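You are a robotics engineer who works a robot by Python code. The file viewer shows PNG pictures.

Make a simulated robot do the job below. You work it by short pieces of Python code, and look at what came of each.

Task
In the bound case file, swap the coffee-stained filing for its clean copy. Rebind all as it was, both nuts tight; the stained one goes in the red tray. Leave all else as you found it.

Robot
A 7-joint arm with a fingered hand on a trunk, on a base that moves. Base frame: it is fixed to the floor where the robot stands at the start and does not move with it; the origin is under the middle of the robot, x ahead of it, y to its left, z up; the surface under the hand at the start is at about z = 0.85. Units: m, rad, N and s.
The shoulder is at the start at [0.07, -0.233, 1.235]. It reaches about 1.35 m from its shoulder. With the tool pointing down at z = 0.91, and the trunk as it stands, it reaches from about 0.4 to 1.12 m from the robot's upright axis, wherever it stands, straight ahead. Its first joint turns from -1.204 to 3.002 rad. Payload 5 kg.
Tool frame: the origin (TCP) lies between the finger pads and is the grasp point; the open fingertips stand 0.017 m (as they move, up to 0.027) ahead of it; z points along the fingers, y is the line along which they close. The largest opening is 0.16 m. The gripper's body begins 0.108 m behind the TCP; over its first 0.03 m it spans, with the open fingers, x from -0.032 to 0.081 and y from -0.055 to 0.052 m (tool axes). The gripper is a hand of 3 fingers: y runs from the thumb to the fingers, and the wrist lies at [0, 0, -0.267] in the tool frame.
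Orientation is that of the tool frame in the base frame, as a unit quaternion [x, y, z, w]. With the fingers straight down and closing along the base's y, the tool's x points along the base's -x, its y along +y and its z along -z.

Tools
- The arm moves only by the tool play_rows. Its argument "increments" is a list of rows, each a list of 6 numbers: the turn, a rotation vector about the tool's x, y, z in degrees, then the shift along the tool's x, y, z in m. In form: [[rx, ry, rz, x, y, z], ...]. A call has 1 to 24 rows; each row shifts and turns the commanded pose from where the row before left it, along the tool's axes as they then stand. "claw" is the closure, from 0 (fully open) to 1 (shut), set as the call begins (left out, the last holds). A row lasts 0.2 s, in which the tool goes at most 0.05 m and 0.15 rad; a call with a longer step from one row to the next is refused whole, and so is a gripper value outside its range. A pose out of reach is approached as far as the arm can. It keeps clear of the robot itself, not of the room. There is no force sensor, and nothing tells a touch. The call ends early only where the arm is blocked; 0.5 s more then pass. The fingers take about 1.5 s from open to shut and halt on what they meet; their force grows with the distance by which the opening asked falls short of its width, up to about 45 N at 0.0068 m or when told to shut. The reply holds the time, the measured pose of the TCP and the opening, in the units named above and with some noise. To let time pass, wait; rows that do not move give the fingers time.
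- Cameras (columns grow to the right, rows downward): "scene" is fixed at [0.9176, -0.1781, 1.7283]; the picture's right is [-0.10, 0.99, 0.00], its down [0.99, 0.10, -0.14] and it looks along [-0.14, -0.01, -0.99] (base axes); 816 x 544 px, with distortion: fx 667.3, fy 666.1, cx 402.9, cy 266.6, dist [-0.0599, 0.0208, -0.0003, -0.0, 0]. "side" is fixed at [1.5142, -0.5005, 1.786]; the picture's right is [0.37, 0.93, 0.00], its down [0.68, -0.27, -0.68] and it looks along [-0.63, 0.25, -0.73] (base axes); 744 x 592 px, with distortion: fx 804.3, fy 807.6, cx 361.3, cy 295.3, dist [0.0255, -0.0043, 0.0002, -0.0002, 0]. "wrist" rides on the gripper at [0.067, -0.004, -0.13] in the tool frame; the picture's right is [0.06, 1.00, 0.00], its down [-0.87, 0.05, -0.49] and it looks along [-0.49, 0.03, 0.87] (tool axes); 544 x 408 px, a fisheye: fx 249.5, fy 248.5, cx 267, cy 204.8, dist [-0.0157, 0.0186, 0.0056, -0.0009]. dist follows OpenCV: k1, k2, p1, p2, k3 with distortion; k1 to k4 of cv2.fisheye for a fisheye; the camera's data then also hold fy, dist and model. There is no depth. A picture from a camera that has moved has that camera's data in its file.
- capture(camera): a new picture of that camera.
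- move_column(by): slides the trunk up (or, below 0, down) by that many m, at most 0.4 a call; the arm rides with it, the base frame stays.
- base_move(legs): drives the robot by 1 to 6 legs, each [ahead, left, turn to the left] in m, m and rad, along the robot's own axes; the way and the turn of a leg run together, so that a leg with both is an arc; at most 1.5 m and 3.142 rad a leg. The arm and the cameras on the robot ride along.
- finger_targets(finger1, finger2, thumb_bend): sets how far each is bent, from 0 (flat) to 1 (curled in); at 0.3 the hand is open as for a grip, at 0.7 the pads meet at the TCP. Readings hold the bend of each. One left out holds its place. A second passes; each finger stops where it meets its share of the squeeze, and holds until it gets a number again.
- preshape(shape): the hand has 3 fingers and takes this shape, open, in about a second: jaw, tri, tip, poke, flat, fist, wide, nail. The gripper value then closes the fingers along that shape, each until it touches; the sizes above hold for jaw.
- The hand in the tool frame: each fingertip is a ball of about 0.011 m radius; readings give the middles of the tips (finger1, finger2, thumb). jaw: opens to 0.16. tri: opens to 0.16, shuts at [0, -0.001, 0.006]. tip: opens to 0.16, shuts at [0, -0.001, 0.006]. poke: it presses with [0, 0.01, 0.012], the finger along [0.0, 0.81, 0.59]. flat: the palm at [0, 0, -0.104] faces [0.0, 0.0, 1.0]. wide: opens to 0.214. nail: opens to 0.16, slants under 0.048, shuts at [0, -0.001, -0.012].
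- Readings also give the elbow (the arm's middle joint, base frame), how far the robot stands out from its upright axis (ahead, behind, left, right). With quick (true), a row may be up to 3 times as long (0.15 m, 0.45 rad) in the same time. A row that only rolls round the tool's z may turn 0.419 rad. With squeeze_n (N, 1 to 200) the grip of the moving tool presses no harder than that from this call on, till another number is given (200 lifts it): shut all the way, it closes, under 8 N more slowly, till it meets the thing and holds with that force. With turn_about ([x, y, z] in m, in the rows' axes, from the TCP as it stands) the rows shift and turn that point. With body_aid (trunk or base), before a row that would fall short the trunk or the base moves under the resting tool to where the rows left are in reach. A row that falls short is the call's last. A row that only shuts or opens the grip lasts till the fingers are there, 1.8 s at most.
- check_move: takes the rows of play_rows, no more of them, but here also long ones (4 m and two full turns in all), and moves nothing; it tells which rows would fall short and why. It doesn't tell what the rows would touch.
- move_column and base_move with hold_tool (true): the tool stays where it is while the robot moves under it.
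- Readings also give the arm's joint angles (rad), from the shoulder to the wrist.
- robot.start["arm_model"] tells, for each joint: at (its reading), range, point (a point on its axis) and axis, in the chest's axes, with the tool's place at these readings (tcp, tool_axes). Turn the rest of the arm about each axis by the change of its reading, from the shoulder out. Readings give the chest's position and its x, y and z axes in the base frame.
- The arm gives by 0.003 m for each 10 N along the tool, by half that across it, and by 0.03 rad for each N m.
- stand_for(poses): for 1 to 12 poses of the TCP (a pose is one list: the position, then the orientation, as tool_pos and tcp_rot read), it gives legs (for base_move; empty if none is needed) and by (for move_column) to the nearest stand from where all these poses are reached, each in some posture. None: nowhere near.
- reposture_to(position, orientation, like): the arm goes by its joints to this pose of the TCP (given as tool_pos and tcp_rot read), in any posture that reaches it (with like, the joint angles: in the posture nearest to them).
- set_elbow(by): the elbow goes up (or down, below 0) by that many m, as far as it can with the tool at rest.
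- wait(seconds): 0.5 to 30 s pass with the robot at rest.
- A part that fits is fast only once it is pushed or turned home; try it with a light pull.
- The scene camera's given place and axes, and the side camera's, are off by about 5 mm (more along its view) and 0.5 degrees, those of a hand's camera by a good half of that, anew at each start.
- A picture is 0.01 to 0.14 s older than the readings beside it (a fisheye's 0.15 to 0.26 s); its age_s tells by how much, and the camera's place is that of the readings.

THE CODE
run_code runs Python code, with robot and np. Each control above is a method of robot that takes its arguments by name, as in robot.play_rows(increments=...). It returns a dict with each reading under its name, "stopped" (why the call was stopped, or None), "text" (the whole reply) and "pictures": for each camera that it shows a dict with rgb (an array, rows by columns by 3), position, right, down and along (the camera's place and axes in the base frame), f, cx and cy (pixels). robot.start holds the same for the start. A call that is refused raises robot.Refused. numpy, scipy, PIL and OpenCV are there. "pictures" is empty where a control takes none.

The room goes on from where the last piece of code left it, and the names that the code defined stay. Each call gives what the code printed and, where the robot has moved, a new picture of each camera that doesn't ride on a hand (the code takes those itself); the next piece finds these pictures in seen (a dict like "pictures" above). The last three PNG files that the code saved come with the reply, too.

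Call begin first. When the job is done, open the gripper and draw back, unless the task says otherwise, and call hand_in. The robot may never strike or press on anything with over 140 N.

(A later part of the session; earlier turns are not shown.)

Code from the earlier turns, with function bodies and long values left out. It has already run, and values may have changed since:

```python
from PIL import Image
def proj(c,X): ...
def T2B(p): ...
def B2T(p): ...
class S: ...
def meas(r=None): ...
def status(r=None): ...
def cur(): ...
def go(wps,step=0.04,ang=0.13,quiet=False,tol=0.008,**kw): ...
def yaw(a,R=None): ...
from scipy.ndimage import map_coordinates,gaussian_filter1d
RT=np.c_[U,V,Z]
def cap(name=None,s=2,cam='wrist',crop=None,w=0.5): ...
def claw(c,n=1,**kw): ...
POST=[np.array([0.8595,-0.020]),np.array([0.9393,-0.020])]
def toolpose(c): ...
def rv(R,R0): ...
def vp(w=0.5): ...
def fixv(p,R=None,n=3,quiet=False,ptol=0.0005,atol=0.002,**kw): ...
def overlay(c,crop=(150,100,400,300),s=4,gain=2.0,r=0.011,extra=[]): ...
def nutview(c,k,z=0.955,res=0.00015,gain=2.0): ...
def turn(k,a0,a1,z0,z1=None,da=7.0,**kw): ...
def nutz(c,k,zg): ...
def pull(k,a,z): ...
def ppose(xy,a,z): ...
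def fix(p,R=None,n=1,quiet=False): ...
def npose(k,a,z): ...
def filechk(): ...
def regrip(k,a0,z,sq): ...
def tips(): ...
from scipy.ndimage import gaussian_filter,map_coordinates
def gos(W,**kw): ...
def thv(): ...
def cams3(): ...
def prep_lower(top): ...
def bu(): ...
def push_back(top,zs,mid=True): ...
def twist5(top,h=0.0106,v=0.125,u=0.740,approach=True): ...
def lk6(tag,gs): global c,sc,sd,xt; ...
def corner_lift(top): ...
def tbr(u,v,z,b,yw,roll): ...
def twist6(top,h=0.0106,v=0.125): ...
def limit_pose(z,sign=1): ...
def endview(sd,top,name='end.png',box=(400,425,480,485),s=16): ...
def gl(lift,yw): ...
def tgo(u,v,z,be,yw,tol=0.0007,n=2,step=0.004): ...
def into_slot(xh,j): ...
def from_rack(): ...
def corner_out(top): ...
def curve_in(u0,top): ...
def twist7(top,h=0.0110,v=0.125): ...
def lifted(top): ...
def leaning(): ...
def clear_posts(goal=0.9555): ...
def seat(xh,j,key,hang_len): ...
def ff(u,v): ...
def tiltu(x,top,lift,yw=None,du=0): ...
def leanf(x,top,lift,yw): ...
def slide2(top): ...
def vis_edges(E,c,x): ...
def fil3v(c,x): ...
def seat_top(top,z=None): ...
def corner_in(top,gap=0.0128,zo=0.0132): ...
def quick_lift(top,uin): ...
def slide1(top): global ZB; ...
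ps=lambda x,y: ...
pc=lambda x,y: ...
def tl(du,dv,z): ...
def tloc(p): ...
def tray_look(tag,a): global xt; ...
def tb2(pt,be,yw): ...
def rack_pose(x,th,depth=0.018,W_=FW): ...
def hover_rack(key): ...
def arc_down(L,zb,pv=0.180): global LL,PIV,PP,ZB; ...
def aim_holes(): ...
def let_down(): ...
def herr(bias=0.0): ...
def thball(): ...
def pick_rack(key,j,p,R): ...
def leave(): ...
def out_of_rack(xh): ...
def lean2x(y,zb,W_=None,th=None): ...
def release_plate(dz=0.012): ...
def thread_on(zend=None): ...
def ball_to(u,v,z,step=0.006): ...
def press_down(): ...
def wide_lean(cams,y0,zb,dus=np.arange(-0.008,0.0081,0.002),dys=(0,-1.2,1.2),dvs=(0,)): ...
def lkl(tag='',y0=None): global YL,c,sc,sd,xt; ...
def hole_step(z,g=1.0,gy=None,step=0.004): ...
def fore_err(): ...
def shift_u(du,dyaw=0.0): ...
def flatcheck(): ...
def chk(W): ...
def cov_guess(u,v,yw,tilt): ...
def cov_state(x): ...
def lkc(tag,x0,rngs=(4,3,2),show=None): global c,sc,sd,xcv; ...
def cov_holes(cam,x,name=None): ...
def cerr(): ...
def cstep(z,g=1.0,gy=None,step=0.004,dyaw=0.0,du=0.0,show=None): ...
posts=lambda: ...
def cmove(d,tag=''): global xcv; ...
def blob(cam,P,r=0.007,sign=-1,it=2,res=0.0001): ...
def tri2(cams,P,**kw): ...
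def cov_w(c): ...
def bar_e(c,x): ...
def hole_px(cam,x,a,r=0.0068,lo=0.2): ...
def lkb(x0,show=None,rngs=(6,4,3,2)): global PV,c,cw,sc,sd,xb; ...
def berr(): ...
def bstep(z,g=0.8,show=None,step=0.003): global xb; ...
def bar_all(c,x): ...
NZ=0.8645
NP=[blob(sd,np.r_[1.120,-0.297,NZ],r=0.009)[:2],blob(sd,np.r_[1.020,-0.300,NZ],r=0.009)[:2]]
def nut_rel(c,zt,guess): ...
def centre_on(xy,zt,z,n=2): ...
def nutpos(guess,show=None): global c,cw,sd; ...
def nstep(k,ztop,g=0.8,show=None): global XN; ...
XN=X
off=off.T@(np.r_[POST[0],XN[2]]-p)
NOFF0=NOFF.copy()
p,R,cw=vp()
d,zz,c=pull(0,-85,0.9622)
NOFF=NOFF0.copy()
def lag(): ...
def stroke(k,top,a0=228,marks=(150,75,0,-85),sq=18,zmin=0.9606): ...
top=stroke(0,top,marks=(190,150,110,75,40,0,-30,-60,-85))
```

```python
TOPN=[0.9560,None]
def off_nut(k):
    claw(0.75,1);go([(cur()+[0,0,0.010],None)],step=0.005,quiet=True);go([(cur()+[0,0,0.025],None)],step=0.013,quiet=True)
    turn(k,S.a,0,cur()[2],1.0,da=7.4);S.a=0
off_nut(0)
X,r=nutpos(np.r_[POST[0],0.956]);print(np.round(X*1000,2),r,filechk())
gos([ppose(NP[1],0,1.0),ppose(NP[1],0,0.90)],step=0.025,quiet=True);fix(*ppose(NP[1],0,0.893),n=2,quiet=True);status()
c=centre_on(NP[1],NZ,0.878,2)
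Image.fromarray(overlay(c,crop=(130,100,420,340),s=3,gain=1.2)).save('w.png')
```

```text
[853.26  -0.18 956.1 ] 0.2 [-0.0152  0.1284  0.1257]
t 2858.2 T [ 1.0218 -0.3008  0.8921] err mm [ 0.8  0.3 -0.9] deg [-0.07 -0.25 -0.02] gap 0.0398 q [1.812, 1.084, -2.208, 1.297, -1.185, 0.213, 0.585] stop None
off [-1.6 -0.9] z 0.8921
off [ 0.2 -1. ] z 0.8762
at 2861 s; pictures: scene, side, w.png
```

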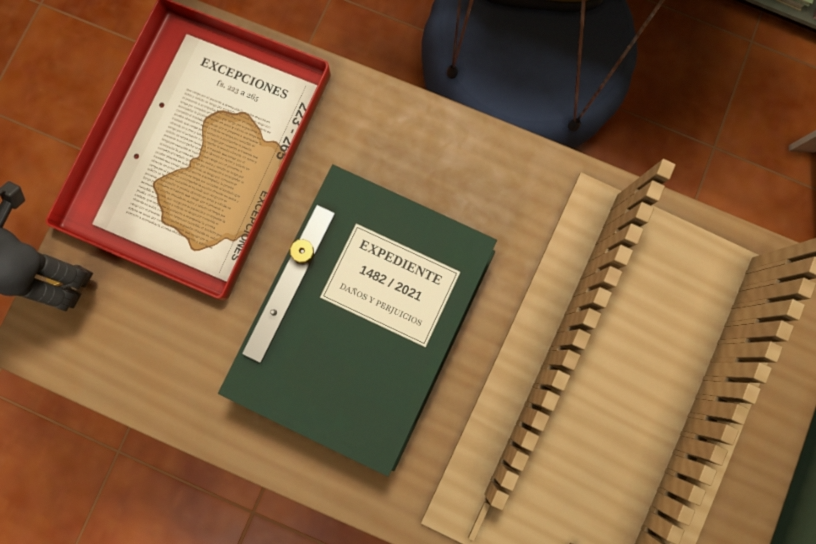

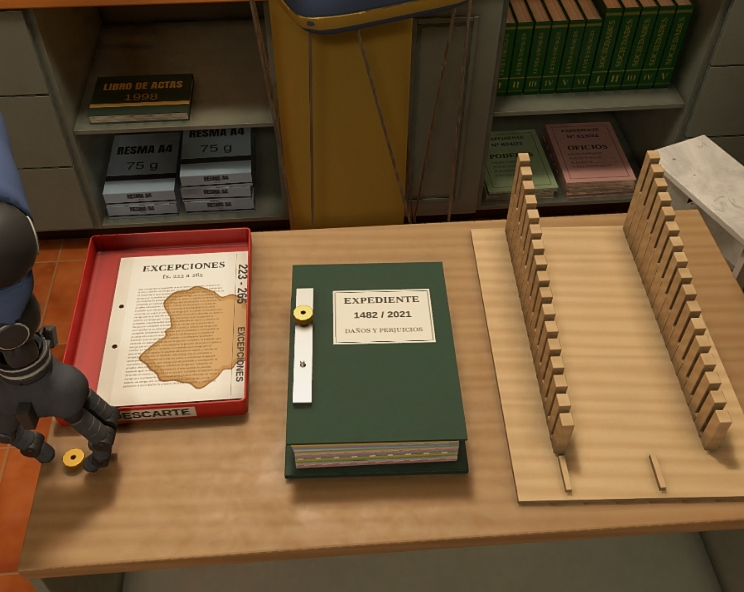

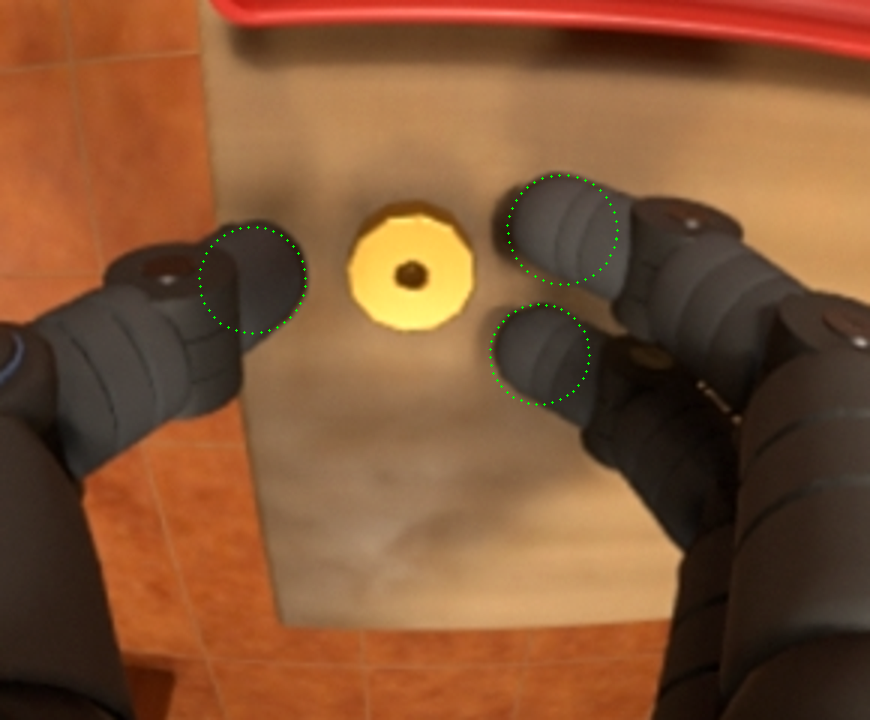

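```python
ez=np.mean([B2T(toolpose(cap())[0])[2],B2T(meas()[0])[2]])-cur()[2];print(ez)
c=centre_on(NP[1],NZ,0.8682-0.8*ez,1);cap();status()
claw(1,3,squeeze_n=18);status();print(tips())
go([(cur()+[0,0,0.016],None)],step=0.004,quiet=True);c=cap();status();print(tips())
Image.fromarray(overlay(c,crop=(170,130,370,290),s=5,gain=1.1)).save('w.png')
```

```text
-0.002401861072282685
off [-0.3  0.3] z 0.8762
t 2862.9 T [ 1.02   -0.3031  0.8677] err mm [ 0.5 -0.8 -2.4] deg [ 0.11  0.02 -0.02] gap 0.0402 q [1.74, 1.091, -2.145, 1.279, -1.182, 0.188, 0.571] stop None
t 2864.4 T [ 1.0198 -0.3032  0.8676] err mm [ 0.3 -0.9 -2.5] deg [-0.    0.   -0.02] gap 0.0161 q [1.74, 1.091, -2.145, 1.279, -1.183, 0.188, 0.571] stop None
[[14.2, 16.9, 6.0], [-14.8, 19.2, 5.9], [-0.1, -18.6, 4.0]]
t 2866.2 T [ 1.019  -0.3015  0.8832] err mm [-0.4  0.8 -2.9] deg [-0.    0.   -0.02] gap 0.0157 q [1.761, 1.098, -2.136, 1.29, -1.21, 0.185, 0.569] stop None
[[14.8, 16.0, 6.9], [-14.8, 19.2, 5.9], [0.2, -18.3, 4.5]]
at 2866 s; pictures: scene, side, w.png
```

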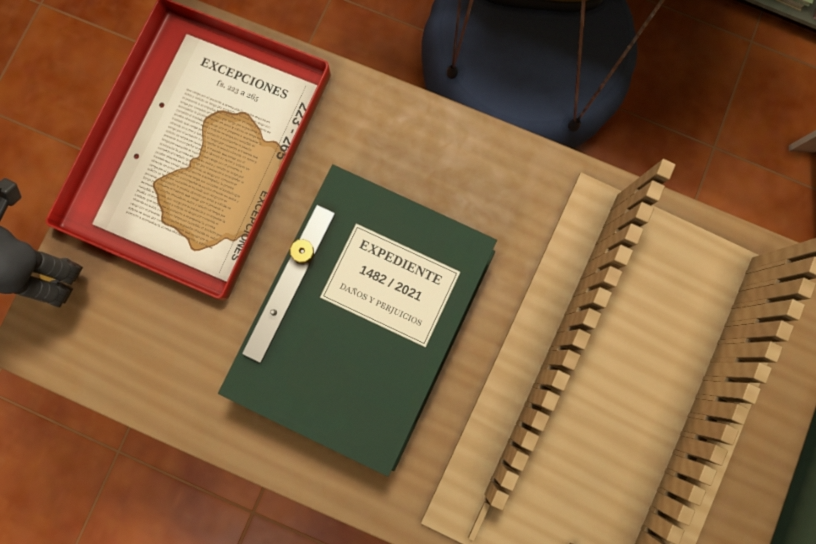

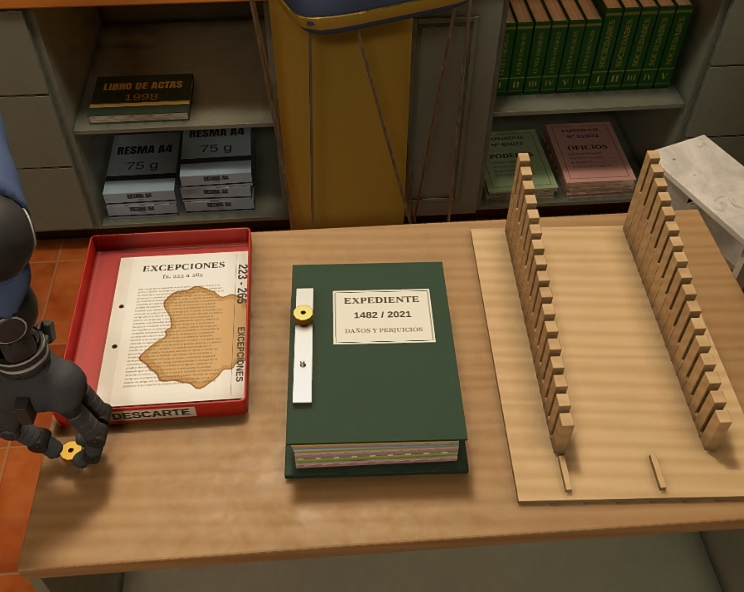

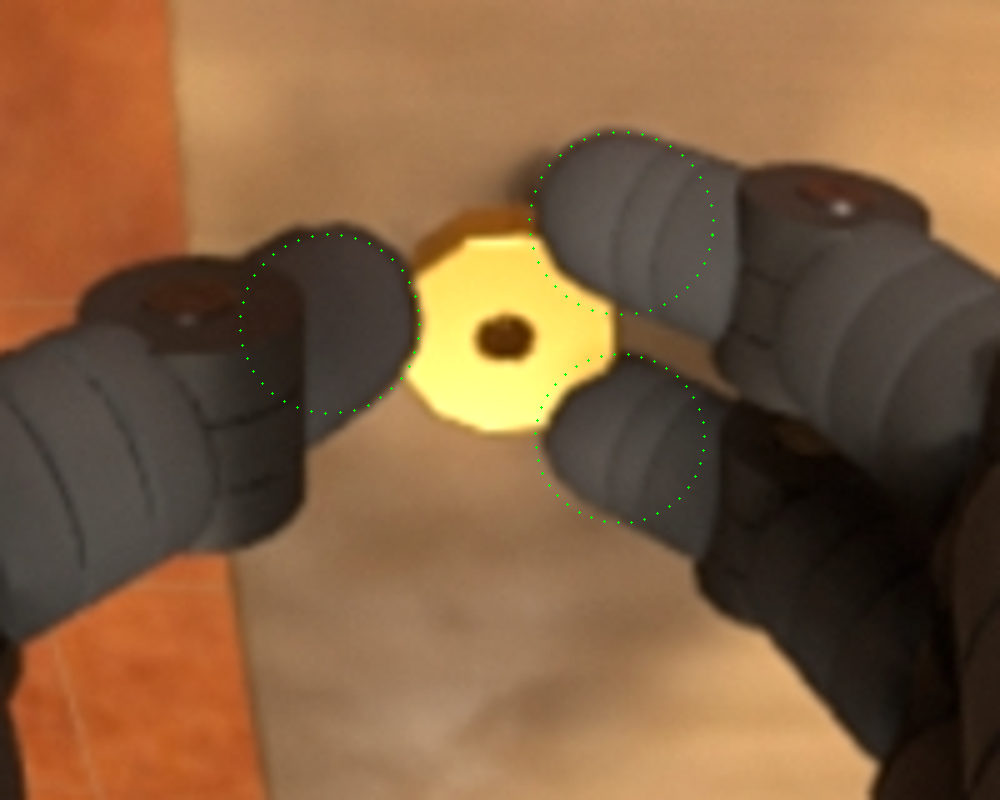

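```python
go([(cur()+[0,0,0.04],None)],step=0.01,quiet=True)
gos([(np.r_[cur()[:2],1.002],None),npose(1,0,1.002),npose(1,0,0.986)],step=0.018,quiet=True)
c=fixv(*npose(1,0,0.984),n=2)
XN,r=nutpos(np.r_[POST[1],0.9795],'o.png');print(np.round((XN-np.r_[POST[1],0])*1000,1),r,tips())
assert r<0.5 and np.abs(XN[:2]-POST[1]).max()<0.003
for z in (0.971,0.967): nstep(1,z)
for i in range(3):
    if np.abs(XN[:2]-POST[1]).max()<0.00045: break
    nstep(1,0.9663,0.6)
```

```text
fixv 2 [-0.33 -0.84  0.59] [-0.2   0.07 -0.28]
[ -0.4   0.5 981. ] 0.1 [[14.8, 16.0, 6.9], [-14.8, 19.2, 5.9], [0.2, -18.3, 4.5]]
nut-post [0.2 0.6] top 970.9 res 0.1 tcp vis 974.4 cmd 974.0 gap 0.0158
nut-post [-0.5 -0.1] top 966.7 res 0.1 tcp vis 970.0 cmd 970.0 gap 0.0158
nut-post [-0.4 -0.1] top 966.7 res 0.1 tcp vis 969.9 cmd 969.6 gap 0.0158
at 2879 s; pictures: scene, side, o.png
```

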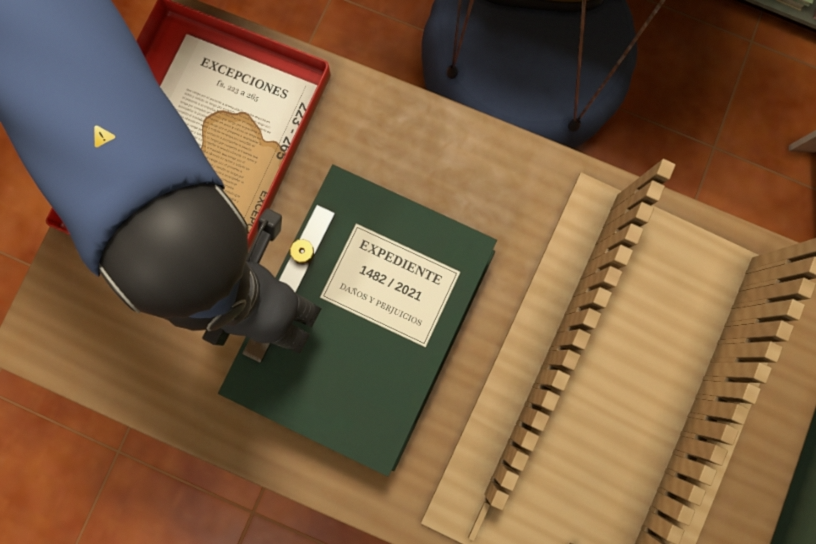

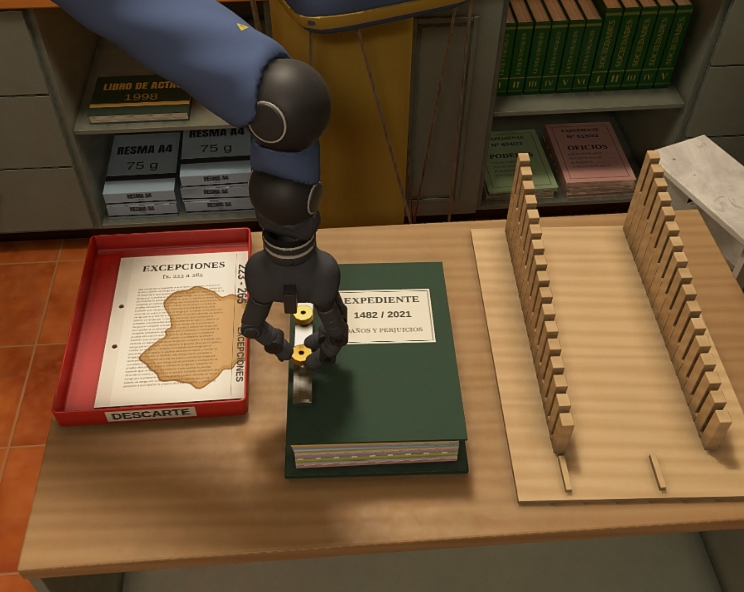

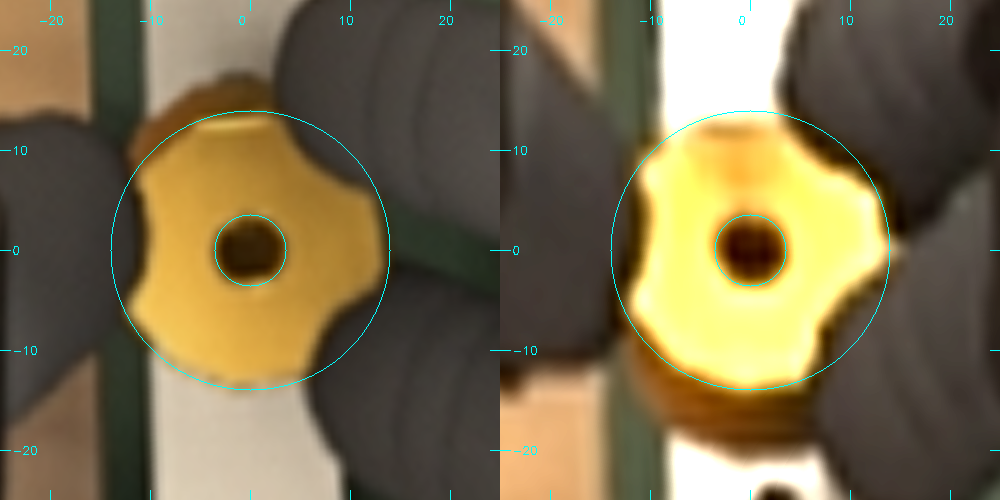

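```python
for z,g in ((0.9635,0.5),(0.9615,0.5),(0.9600,0.6),(0.9588,0.6),(0.9582,0.6)): nstep(1,z,g,show='o.png')
print(tips(),filechk())
```

```text
nut-post [-0.2 -0.2] top 963.5 res 0.1 tcp vis 966.9 cmd 966.4 gap 0.0156
nut-post [-0.1  0.1] top 961.4 res 0.1 tcp vis 964.7 cmd 964.4 gap 0.0156
nut-post [0.1 0.2] top 959.9 res 0.1 tcp vis 963.2 cmd 963.1 gap 0.0155
nut-post [0.  0.3] top 959.9 res 0.1 tcp vis 962.9 cmd 961.9 gap 0.0156
nut-post [0.  0.2] top 959.8 res 0.1 tcp vis 962.4 cmd 960.3 gap 0.0163
[[16.2, 15.4, 4.8], [-14.8, 19.2, 5.9], [0.0, -19.5, 4.6]] [-0.0307  0.1232  0.0076]
at 2884 s; pictures: scene, side, o.png
```

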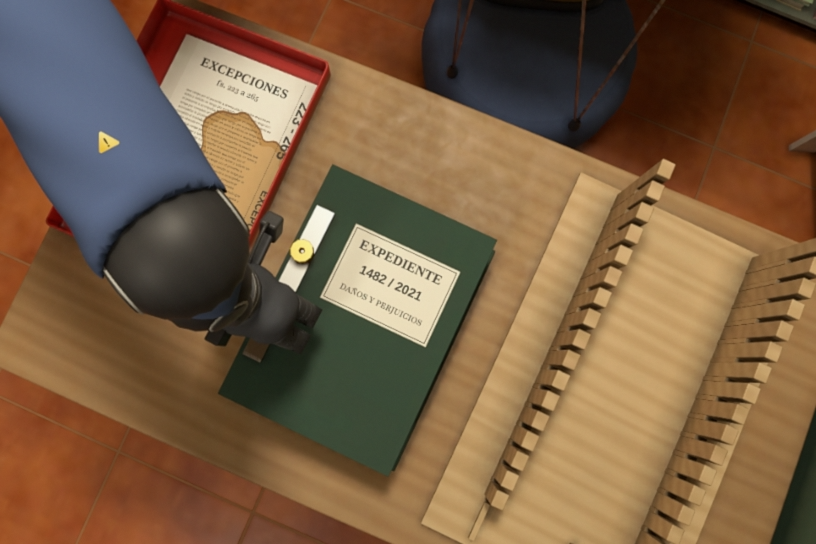

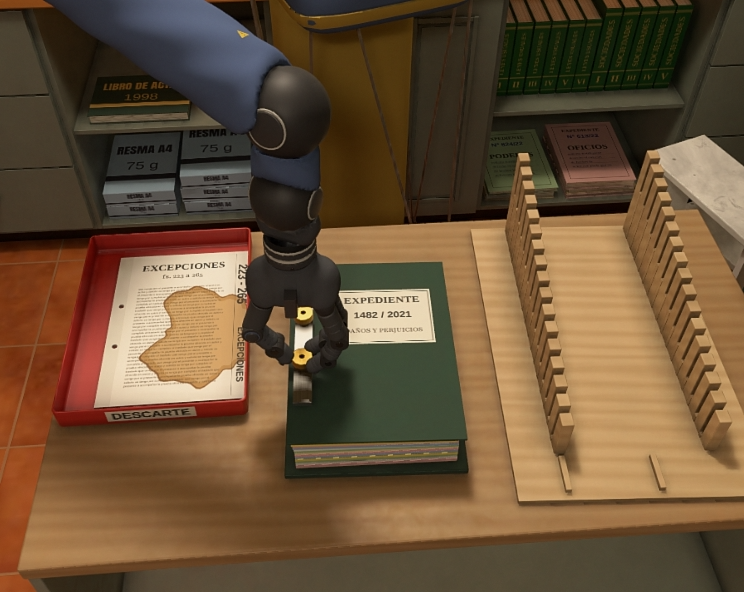

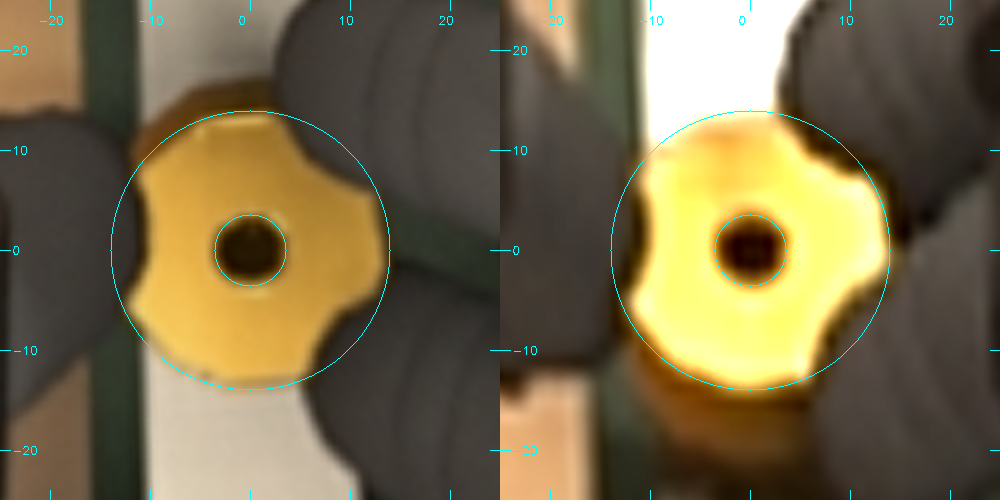

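```python
go([(cur()+[0,0,0.0012],None)],quiet=True)
p,R,cw=vp();off=(RT.T@R).T@(np.r_[POST[1],XN[2]]-p);print('nut in tool',np.round(off*1000,1),np.round(rv(R,yaw(0)),2),p,cur())
NOFF=np.r_[off[0],off[1],0];z=cur()[2]
S.p=T2B(np.r_[p[:2],z]);S.R=yaw(0)
turn(1,0,-85,z,z-0.0003,tol=0.006);S.a=-85;status();p,R,cw=vp();print(np.round((p-cur())*1000,1),np.round(rv(R,S.R),2),tips())
d,zz,c=pull(1,-85,z+0.0008);print('pull gives',d,zz,nutz(c,1,0.958),filechk())
NOFF=NOFF0.copy()
Image.fromarray(nutview(c,1,0.9595,res=0.0001,gain=1.4)).save('o.png')
```

```text
nut in tool [0.1 2.9 2.9] [ 0.07 -0.23 -0.39] [ 0.9331 -0.0017  0.9627] [ 0.9338 -0.0016  0.9615]
t 2888.3 T [0.93   0.0023 0.962 ] err mm [-0.2  1.4  0.8] deg [ 0.13 -0.22 -0.3 ] gap 0.0163 q [1.841, 0.876, -2.059, 1.679, -1.272, 0.133, 2.635] stop None
[-0.2 -0.1  1.8] [ 0.41 -0.03 -0.17] [[16.2, 15.4, 4.8], [-14.8, 19.2, 5.9], [-0.5, -18.8, 3.9]]
pull gives 0.5377631703810115 0.96331137414473 0.9594999999999994 [-0.0487  0.1035 -0.2065]
at 2891 s; pictures: scene, side, o.png
```

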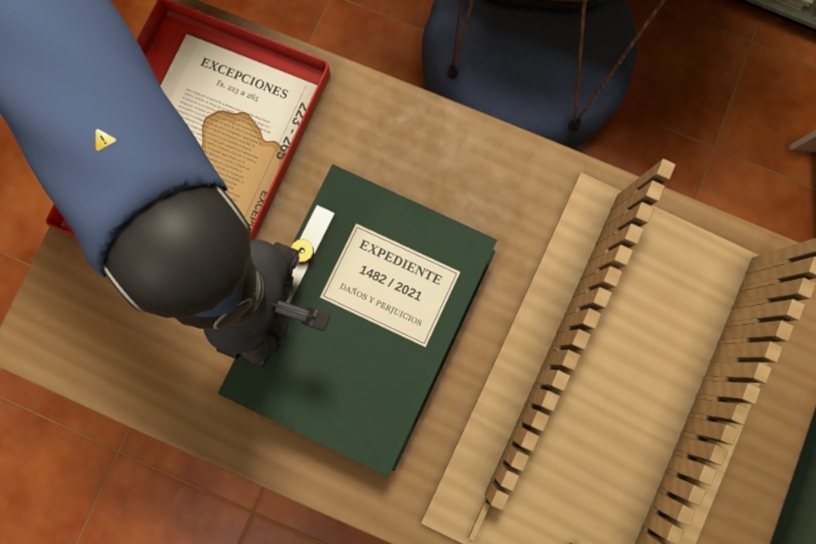

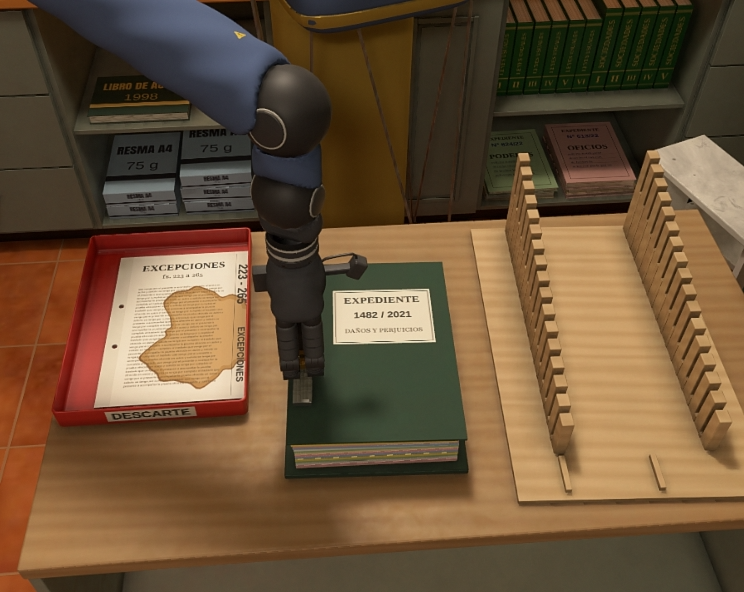

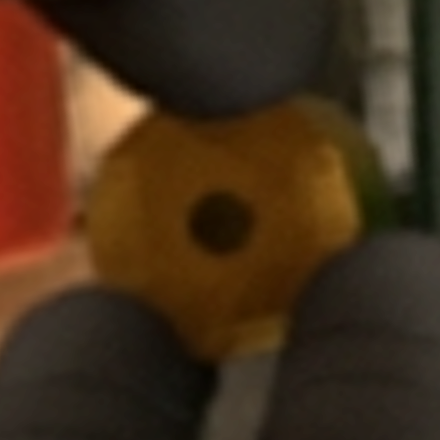

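```python
top=0.9598-85/360*0.001
for i in range(3):
    top=stroke(1,top-0.0003)+0.0003
    if S.a!=-85: break
Image.fromarray(nutview(S.cw,1,top,res=0.0001,gain=1.5)).save('o.png')
```

```text
grip [ 0.8   0.25 -0.08] 0.0168
  lag at grip 0.16 [[15.3, 14.5, 5.9], [-14.5, 18.0, 6.5], [-0.6, -19.9, 4.3]]
  yaw 150 lag 0.06 off [ 0.5  0.3 -0.3] gap 0.0162 file [-0.   0.1 -0.2] top exp 959.05 
  yaw 75 lag -0.17 off [ 0.2  0.7 -0.4] gap 0.0162 file [-0.1  0.1 -0.2] top exp 958.84 
  yaw 0 lag -0.05 off [ 0.8  0.8 -0.7] gap 0.0162 file [-0.   0.1 -0. ] top exp 958.63 nut [  0.1    0.29 959.16] res 0.2
  yaw -85 lag -0.11 off [0.9 0.1 0.1] gap 0.0163 file [-0.   0.1  0. ] top exp 958.39 
grip [-0.72 -0.32 -0.34] 0.0174
  lag at grip 0.33 [[14.8, 17.4, 6.2], [-15.0, 18.1, 6.7], [0.2, -18.6, 3.4]]
  yaw 150 lag 0.1 off [-0.2  1.5 -0.2] gap 0.0165 file [-0.   0.1  0. ] top exp 958.18 
  yaw 75 lag 0.14 off [0.8 1.1 0.1] gap 0.016 file [-0.   0.2 -0.1] top exp 957.97 
  yaw 0 lag 0.31 off [ 1.5 -0.1 -0.3] gap 0.016 file [-0.   0.2  0. ] top exp 957.76 nut [  0.09   0.27 958.37] res 0.2
  yaw -85 lag 0.4 off [ 0.3 -0.8 -0.1] gap 0.0156 file [-0.   0.2 -0. ] top exp 957.52 
grip [-0.28  0.28  0.53] 0.0166
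  lag at grip 0.27 [[15.7, 16.4, 5.8], [-14.3, 17.6, 6.4], [0.0, -19.4, 5.2]]
  yaw 150 lag 0.09 off [ 0.3  1.1 -0.1] gap 0.0158 file [-0.   0.2 -0. ] top exp 957.31 
  yaw 75 lag 0.01 off [ 0.8  0.9 -0.1] gap 0.0158 file [-0.   0.2 -0.2] top exp 957.1 
  yaw 0 lag 0.04 off [ 1.3  0.8 -0.3] gap 0.0154 file [-0.   0.2  0.1] top exp 956.89 nut [  0.29   0.31 957.65] res 0.3
  yaw -85 lag 0.2 off [ 0.7 -0.3  0.3] gap 0.0149 file [-0.   0.2  0. ] top exp 956.66
at 2983 s; pictures: scene, side, o.png
```

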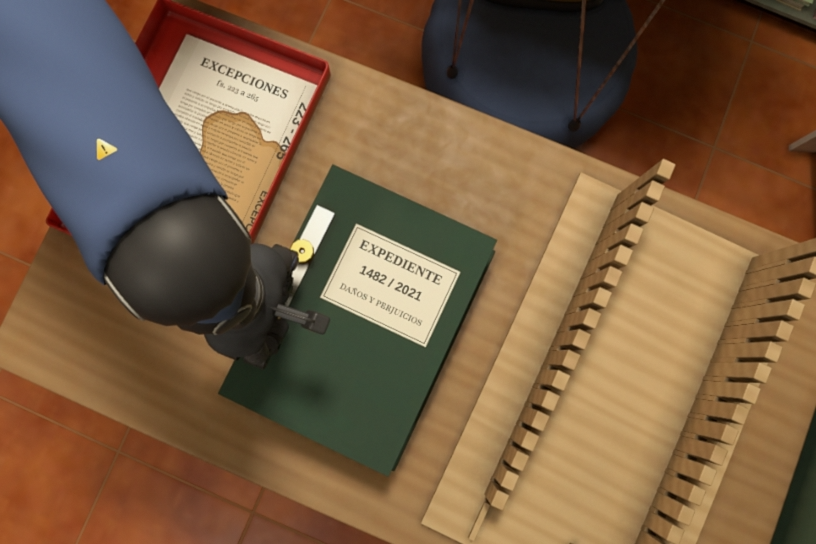

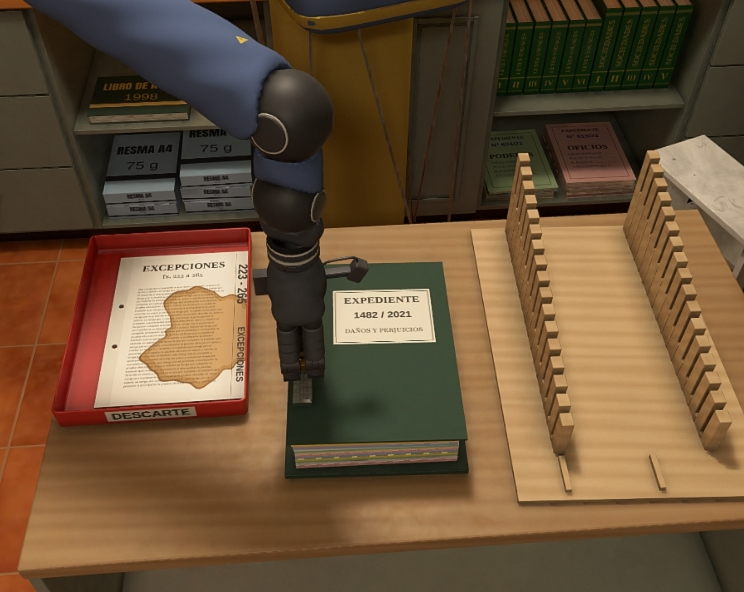

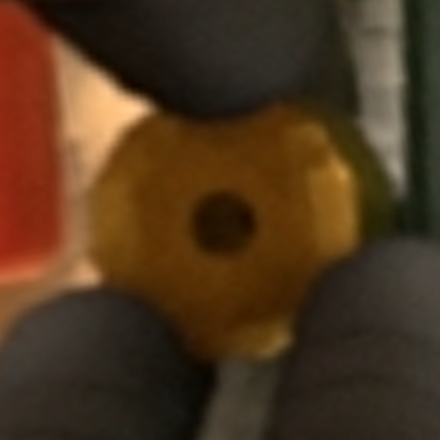

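```python
def nutang(cam,k,z,dbg=False):
    "angle of the nut's corners (mod 30 deg) from the top face's outline; also the amplitude in mm"
    try: P=blob(cam,np.r_[POST[k],z],r=0.007)
    except Exception: P=np.r_[POST[k],z]
    an=np.radians(np.arange(0,360,2.0));rs=np.arange(0.0105,0.0165,0.00005)
    X=P+np.stack([np.outer(np.cos(an),rs),np.outer(np.sin(an),rs),np.zeros((len(an),len(rs)))],-1)
    uv=proj(cam,T2B(X.reshape(-1,3)));im=cam['rgb'].astype(float);Y=im[...,0]*0.6+im[...,1]*0.4-im[...,2]
    V=map_coordinates(Y,[uv[:,1],uv[:,0]],order=3).reshape(len(an),-1);g=-gaussian_filter1d(V,5,axis=1,order=1)
    lo,hi=np.searchsorted(rs,[0.0118,0.0150]);i=g[:,lo:hi].argmax(1)+lo;r=rs[i];s=g[np.arange(len(an)),i]
    ins=V[:,:8].mean(1);ok=(i>lo+2)&(i<hi-3)&(ins>0.55*np.percentile(ins,75))&(s>0.25*np.percentile(s,75))
    ok=np.convolve(np.r_[ok[-2:],ok,ok[:2]],np.ones(5),'valid')==5
    A=np.c_[np.ones(len(an)),np.cos(an),np.sin(an),np.cos(2*an),np.sin(2*an),np.cos(3*an),np.sin(3*an),np.cos(12*an),np.sin(12*an)];w=ok.astype(float)
    for it in range(5):
        co=np.linalg.solve((A.T*w)@A+np.diag([0,.3,.3,1,1,1,1,0,0]),(A.T*w)@r);e=r-A@co;w=ok/(1+(e/0.0002)**2)
    return round(np.degrees(np.arctan2(co[8],co[7]))/12%30,1),round(np.hypot(co[7],co[8])*1000,2),int(ok.sum())
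def stroke(k,top,a0=228,marks=(150,75,0,-85),sq=18,zmin=0.9606,pitch=0.00085,grip=True,stop=1.0):
    z=max(top+0.0040,zmin)
    if grip: regrip(k,a0,z,sq)
    a=a0;l0,p=lag();print('  lag at grip',round(l0,2),tips(),'nut ang',nutang(S.cw,k,top))
    for m in marks:
        top1=top+(m-a)/360*pitch;z1=max(top1+0.0038,zmin);turn(k,a,m,z,z1,tol=0.006);a=m;z=z1;top=top1;S.a=a
        l,p=lag();s='';na=nutang(S.cw,k,top)
        if m==0:
            X,r=nutpos(np.r_[POST[k],top]);s='nut %s res %s'%(np.round((X-np.r_[POST[k],0])*1000,2),r)
        d=filechk();print('  yaw',a,'lag',round(l,2),'off',np.round((p-cur())*1000,1),'gap',S.last['finger_gap'],'file',np.round(d,1),'top exp',round(top*1000,2),'ang',na,'in hand',round((na[0]-a-l)%30,1),s)
        if abs(l-l0)>stop or np.abs(d[:2]).max()>0.7 or S.last['finger_gap']<0.0115: print('resists');break
    return top
top=0.9570
top=stroke(1,top,marks=(190,150,110,75,40,0,-40,-85))
Image.fromarray(nutview(S.cw,1,top,res=0.0001,gain=1.5)).save('o.png')
```

```text
grip [ 0.21 -0.25  0.34] 0.0148
  lag at grip -0.32 [[14.9, 16.0, 5.7], [-15.6, 18.1, 6.1], [-0.2, -20.1, 4.5]] nut ang (np.float64(15.2), np.float64(0.14), 122)
  yaw 190 lag 0.19 off [-0.3  0.8  0.1] gap 0.0146 file [-0.   0.2  0. ] top exp 956.91 ang (np.float64(3.6), np.float64(0.28), 47) in hand 23.4 
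  yaw 150 lag -0.17 off [0.  1.  0.1] gap 0.0147 file [-0.   0.2  0.1] top exp 956.82 ang (np.float64(24.3), np.float64(0.18), 100) in hand 24.5 
  yaw 110 lag -0.09 off [0.3 1.7 0.1] gap 0.0148 file [-0.   0.2  0.1] top exp 956.72 ang (np.float64(18.3), np.float64(0.13), 100) in hand 28.4 
  yaw 75 lag -0.14 off [ 0.6  0.6 -0.3] gap 0.0147 file [-0.   0.3 -0. ] top exp 956.64 ang (np.float64(29.2), np.float64(0.02), 68) in hand 14.3 
  yaw 40 lag 0.07 off [ 1.   0.4 -0.3] gap 0.0147 file [-0.   0.2  0.1] top exp 956.56 ang (np.float64(7.0), np.float64(0.19), 110) in hand 26.9 
  yaw 0 lag -0.2 off [ 1.1  0.2 -0.8] gap 0.0148 file [-0.   0.3  0.2] top exp 956.46 ang (np.float64(26.3), np.float64(0.17), 109) in hand 26.5 nut [  0.08   0.28 956.57] res 0.2
  yaw -40 lag -0.31 off [ 0.7 -0.3 -0.9] gap 0.0153 file [-0.   0.3  0.1] top exp 956.37 ang (np.float64(16.3), np.float64(0.15), 107) in hand 26.6 
  yaw -85 lag -0.13 off [ 0.2 -0.5 -0.7] gap 0.0154 file [-0.   0.3  0.1] top exp 956.26 ang (np.float64(2.6), np.float64(0.14), 72) in hand 27.7
at 3017 s; pictures: scene, side, o.png
```

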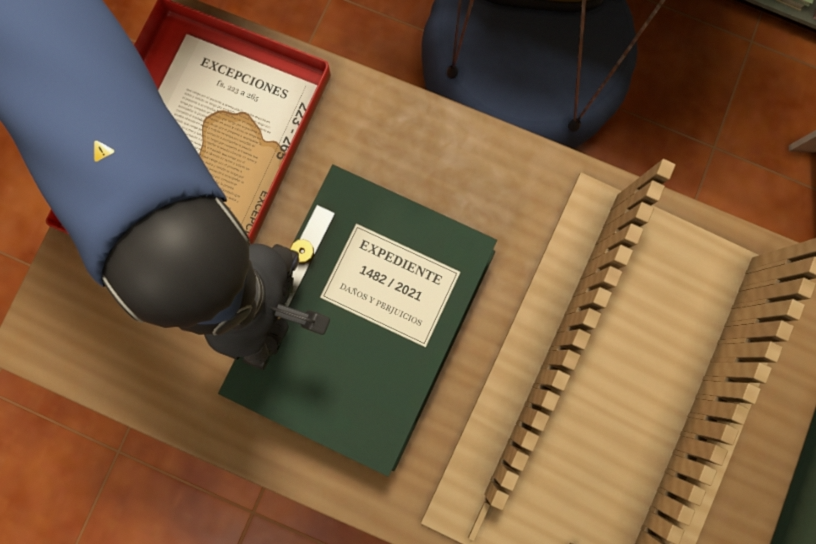

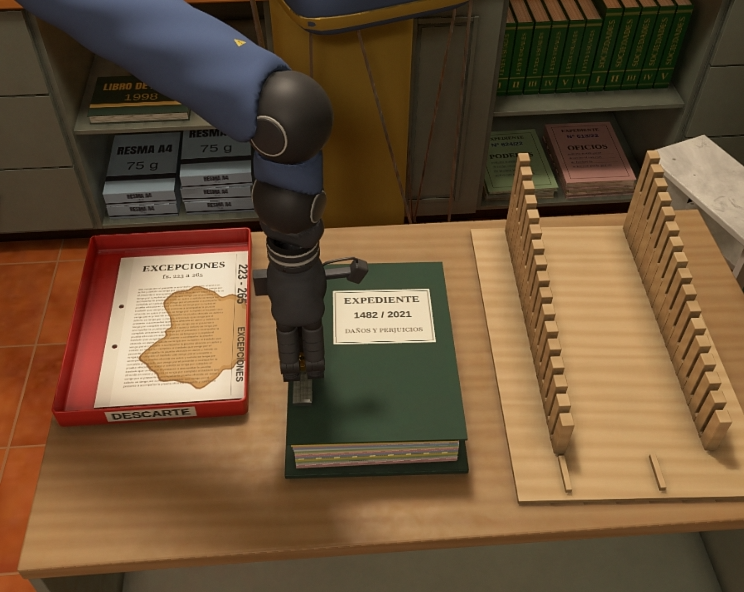

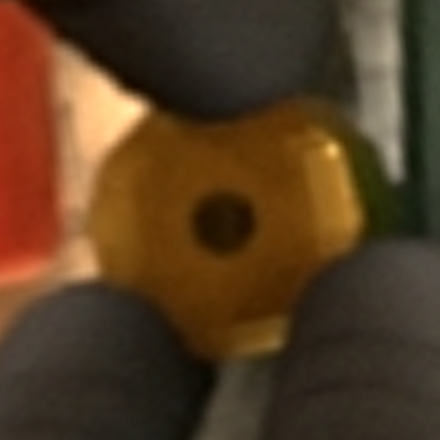

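```python
top=0.9562
top=stroke(1,top,marks=list(range(206,0,-22))[:-1]+[15,0,-22,-44,-66,-85],sq=20,zmin=0.9604,pitch=0.001,stop=0.8)
Image.fromarray(nutview(S.cw,1,top,res=0.0001,gain=1.5)).save('o.png')
```

```text
grip [-0.22 -0.13  0.43] 0.015
  lag at grip -0.07 [[14.5, 17.2, 4.9], [-15.4, 18.9, 5.6], [0.5, -18.3, 4.3]] nut ang (np.float64(2.1), np.float64(0.14), 123)
  yaw 206 lag -0.1 off [-0.7  0.7 -0.3] gap 0.0147 file [-0.   0.3  0.1] top exp 956.14 ang (np.float64(12.2), np.float64(0.36), 54) in hand 16.3 
  yaw 184 lag 0.1 off [-0.5  1.4 -0.1] gap 0.0138 file [-0.   0.3  0.1] top exp 956.08 ang (np.float64(25.2), np.float64(0.27), 59) in hand 21.1 
  yaw 162 lag 0.18 off [-0.1  1.7 -0.5] gap 0.0141 file [-0.   0.3  0.2] top exp 956.02 ang (np.float64(25.6), np.float64(0.06), 72) in hand 13.4 
  yaw 140 lag 0.51 off [ 0.4  1.7 -0.5] gap 0.0141 file [-0.   0.3  0.1] top exp 955.96 ang (np.float64(5.1), np.float64(0.12), 109) in hand 14.6 
  yaw 118 lag 0.76 off [ 1.6  1.3 -0.5] gap 0.0142 file [-0.   0.3 -0. ] top exp 955.89 ang (np.float64(22.6), np.float64(0.16), 90) in hand 23.8 
resists
at 3043 s; pictures: scene, side, o.png
```

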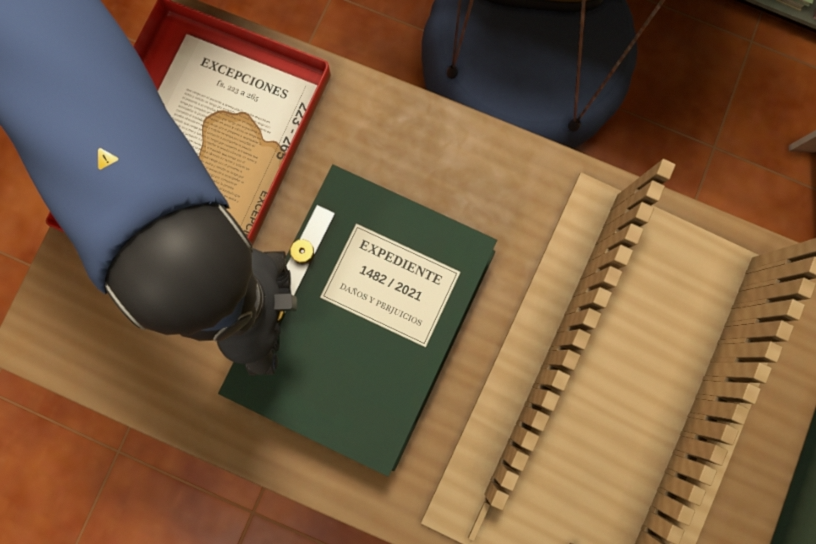

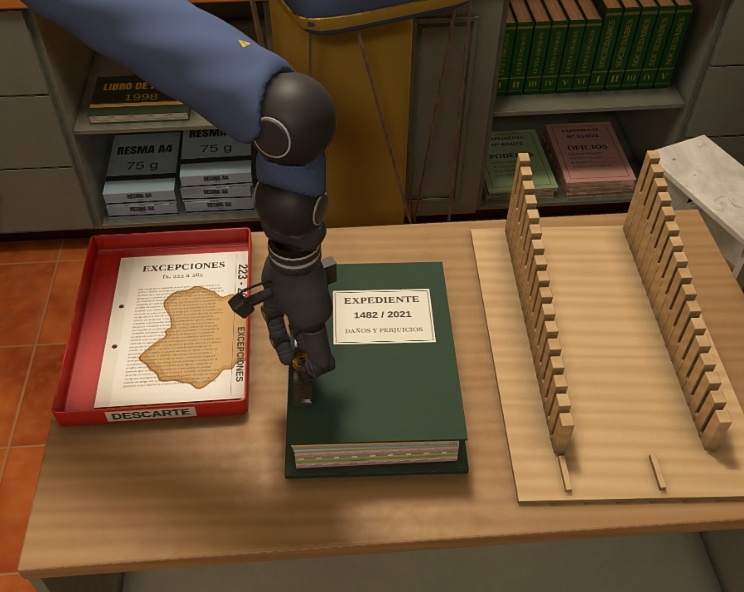

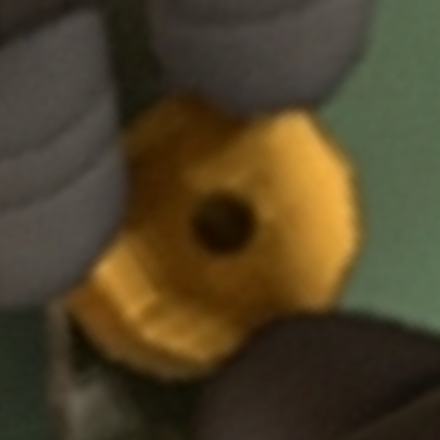

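```python
def open_look(k,a,top,n=2):
    claw(0.75,1);go([(cur()+[0,0,0.010],None)],step=0.005,quiet=True)
    turn(k,S.a,a,cur()[2],0.971,da=7.4);S.a=a;filechk();fixv(*npose(k,a,0.967),n=2,quiet=True);out=[]
    for i in range(n):
        X,r=nutpos(np.r_[POST[k],top]);out.append(nutang(cw,k,top));print('  open: nut',np.round((X-np.r_[POST[k],0])*1000,2),'ang',[float(v) for v in out[-1]])
    return out
def low_grip(k,a,z,sq):
    go([npose(k,a,z+0.002)],step=0.003,quiet=True);fixv(*npose(k,a,z+0.0015),n=1,quiet=True);go([npose(k,a,z)],quiet=True);p,R,c=vp();e=p-cur()
    if np.linalg.norm(e[:2])>0.0008 or abs(e[2])>0.0007:
        S.p=T2B(cur()+0.7*e);go([npose(k,a,z)],quiet=True);p,R,c=vp();e=p-cur()
    assert np.linalg.norm(e)<0.002,e
    claw(1,3,squeeze_n=sq);print('  grip',np.round(e*1000,2),S.last['finger_gap'],tips(),'file',np.round(filechk(),1))
def tighten(k,a0,a1,z,top,da=3.0,maxlag=1.8):
    l0,p=lag();print('  start lag',round(l0,2),'ang',[float(v) for v in nutang(S.cw,k,top)]);a=a0;d0=filechk()
    while a>a1+0.1:
        m=max(a-da,a1);turn(k,a,m,z,z,da=1.5,tol=0.006);a=m;S.a=a;l,p=lag();na=nutang(S.cw,k,top);d=filechk()
        print('  yaw',a,'lag',round(l-l0,2),'off',np.round((p-cur())*1000,1),'gap',S.last['finger_gap'],'file',np.round(d,1),'ang',[float(v) for v in na],tips())
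        if l-l0>maxlag or np.abs(d[:2]-d0[:2]).max()>0.4 or abs(d[2]-d0[2])>3 or S.last['finger_gap']<0.0115: print('  stop');break
open_look(1,10,0.9555);low_grip(1,10,0.9578,32)
tighten(1,10,-11,0.9578,0.9555)
Image.fromarray(nutview(S.cw,1,0.9555,res=0.0001,gain=1.3)).save('o.png')
```

```text
open: nut [  0.48   0.19 956.34] ang [23.4, 0.16, 171.0]
  open: nut [  0.52   0.2  956.39] ang [23.7, 0.15, 169.0]
  grip [-0.02 -0.52  0.18] 0.0173 [[15.3, 19.4, 7.7], [-14.7, 19.5, 6.1], [0.3, -18.7, 4.6]] file [0.  0.2 0.2]
  start lag -0.99 ang [24.5, 0.13, 153.0]
  yaw 7.0 lag 0.35 off [ 0.5 -0.8 -0.1] gap 0.017 file [0.  0.3 0.1] ang [23.7, 0.14, 139.0] [[15.4, 17.9, 5.9], [-15.4, 18.2, 5.6], [0.4, -19.1, 4.0]]
  yaw 4.0 lag 0.47 off [ 0.8 -1.  -0.3] gap 0.0166 file [0.  0.3 0.2] ang [23.4, 0.19, 138.0] [[15.3, 16.9, 6.4], [-15.4, 18.2, 5.6], [0.2, -18.4, 3.7]]
  yaw 1.0 lag 1.04 off [ 1.  -0.2 -2.4] gap 0.0163 file [0.  0.3 0.2] ang [22.6, 0.15, 119.0] [[15.3, 16.9, 6.4], [-15.4, 18.2, 5.6], [0.2, -18.4, 3.7]]
  yaw -2.0 lag 1.07 off [ 0.5 -1.1 -1.2] gap 0.0167 file [-0.   0.3  0.1] ang [22.3, 0.21, 119.0] [[14.9, 15.6, 5.9], [-15.4, 18.2, 5.6], [0.2, -18.4, 3.7]]
  yaw -5.0 lag 1.23 off [-0.  -1.1 -1. ] gap 0.0163 file [-0.   0.3  0.1] ang [22.4, 0.16, 122.0] [[15.4, 15.8, 6.0], [-14.8, 19.4, 6.0], [0.2, -18.4, 3.7]]
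  yaw -8.0 lag 1.39 off [-0.4 -1.2 -0.6] gap 0.0162 file [ 0.   0.3 -0.1] ang [21.6, 0.14, 129.0] [[15.4, 15.8, 6.0], [-14.9, 19.0, 5.9], [0.2, -18.4, 3.7]]
  yaw -11.0 lag 1.99 off [-0.6 -1.4 -0.5] gap 0.0161 file [ 0.   0.2 -0.1] ang [22.2, 0.12, 136.0] [[15.4, 15.8, 6.0], [-14.7, 21.4, 5.3], [0.2, -18.4, 3.7]]
  stop
at 3068 s; pictures: scene, side, o.png
```

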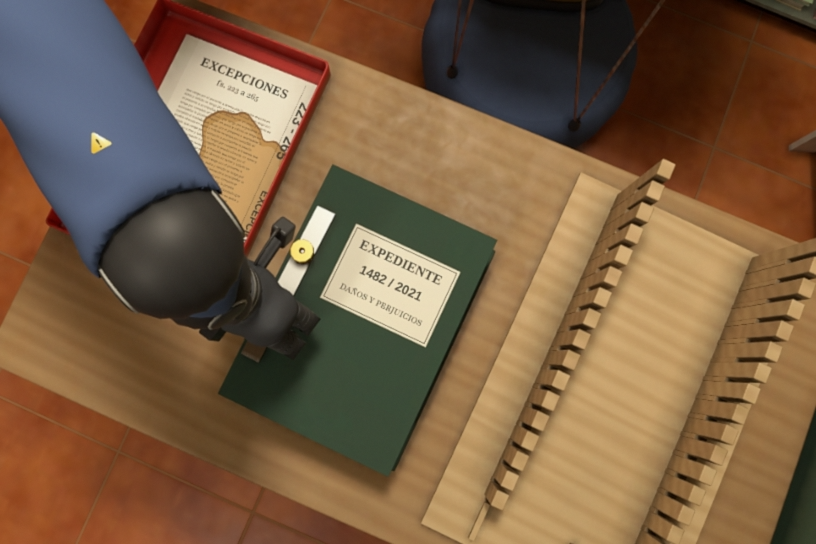

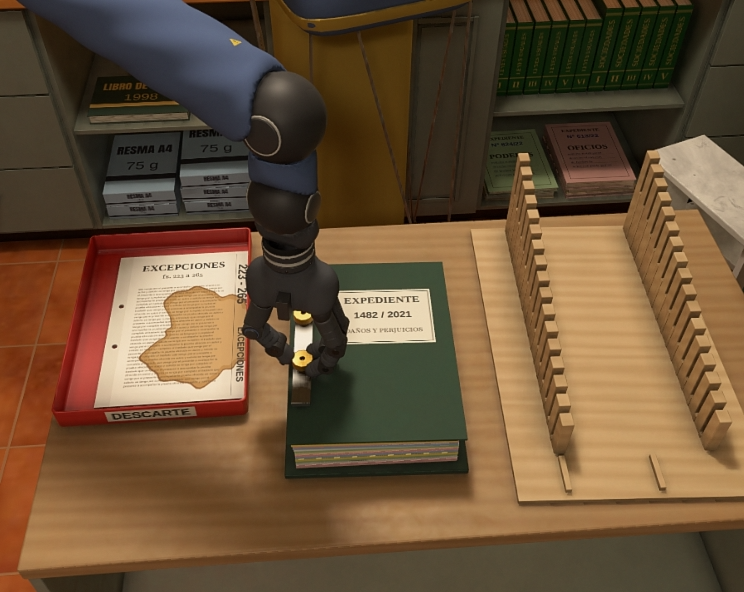

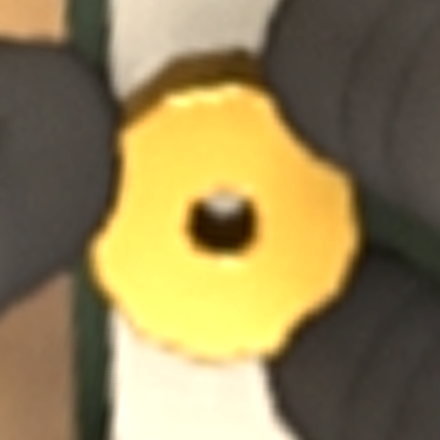

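```python
turn(1,S.a,S.a+1.0,0.9578,0.9578);S.a+=1.0
open_look(1,0,0.9555)
go([(cur()+[0,0,0.025],None),npose(0,0,0.992)],step=0.015,quiet=True);S.a=0
go([npose(0,0,0.975)],step=0.01,quiet=True)
claw(0.75,1);turn(0,0,140,0.975,0.966,da=7.4);S.a=140
top=stroke(0,0.9558,a0=140,marks=list(range(125,0,-15))+[0,-15,-30,-45,-60],sq=20,zmin=0.9604,pitch=0.001,stop=0.8)
Image.fromarray(nutview(S.cw,0,top,res=0.0001,gain=1.5)).save('o.png')
```

```text
open: nut [  0.04   0.41 955.97] ang [23.3, 0.14, 180.0]
  open: nut [  0.04   0.43 955.98] ang [23.9, 0.14, 180.0]
grip [0.06 0.09 0.38] 0.0158
  lag at grip 0.11 [[15.0, 15.7, 5.9], [-15.1, 18.1, 6.9], [-0.3, -19.6, 4.5]] nut ang (np.float64(16.1), np.float64(0.16), 119)
  yaw 125 lag 0.07 off [ 0.4  0.3 -0.2] gap 0.015 file [ 0.   0.3 -0.1] top exp 955.76 ang (np.float64(9.6), np.float64(0.16), 46) in hand 4.5 
  yaw 110 lag 0.29 off [0.9 0.3 0.2] gap 0.0149 file [ 0.   0.3 -0. ] top exp 955.72 ang (np.float64(15.5), np.float64(0.13), 95) in hand 25.2 
  yaw 95 lag 0.24 off [ 1.2  0.2 -0.1] gap 0.0147 file [ 0.   0.3 -0. ] top exp 955.67 ang (np.float64(1.8), np.float64(0.1), 81) in hand 26.6 
  yaw 80 lag 0.07 off [ 1.5  0.1 -0.3] gap 0.0145 file [0.  0.3 0. ] top exp 955.63 ang (np.float64(13.5), np.float64(0.2), 67) in hand 23.4 
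  yaw 65 lag 0.2 off [ 1.1 -0.1 -0.3] gap 0.0148 file [ 0.   0.3 -0.1] top exp 955.59 ang (np.float64(1.4), np.float64(0.2), 103) in hand 26.2 
  yaw 50 lag 0.24 off [ 1.2 -0.5 -0.9] gap 0.0148 file [ 0.   0.3 -0.1] top exp 955.55 ang (np.float64(28.3), np.float64(0.33), 42) in hand 8.1 
  yaw 35 lag 0.75 off [ 1.3 -0.7 -0.6] gap 0.0149 file [ 0.1  0.3 -0. ] top exp 955.51 ang (np.float64(6.5), np.float64(0.18), 109) in hand 0.7 
  yaw 20 lag 0.71 off [-1.1 -2.  -1.1] gap 0.0149 file [ 0.1  0.3 -0. ] top exp 955.47 ang (np.float64(6.3), np.float64(0.15), 108) in hand 15.6 
  yaw 5 lag 0.98 off [-2.7 -2.  -1.9] gap 0.0149 file [0.1 0.3 0. ] top exp 955.42 ang (np.float64(6.4), np.float64(0.16), 121) in hand 0.4 
resists
at 3103 s; pictures: scene, side, o.png
```

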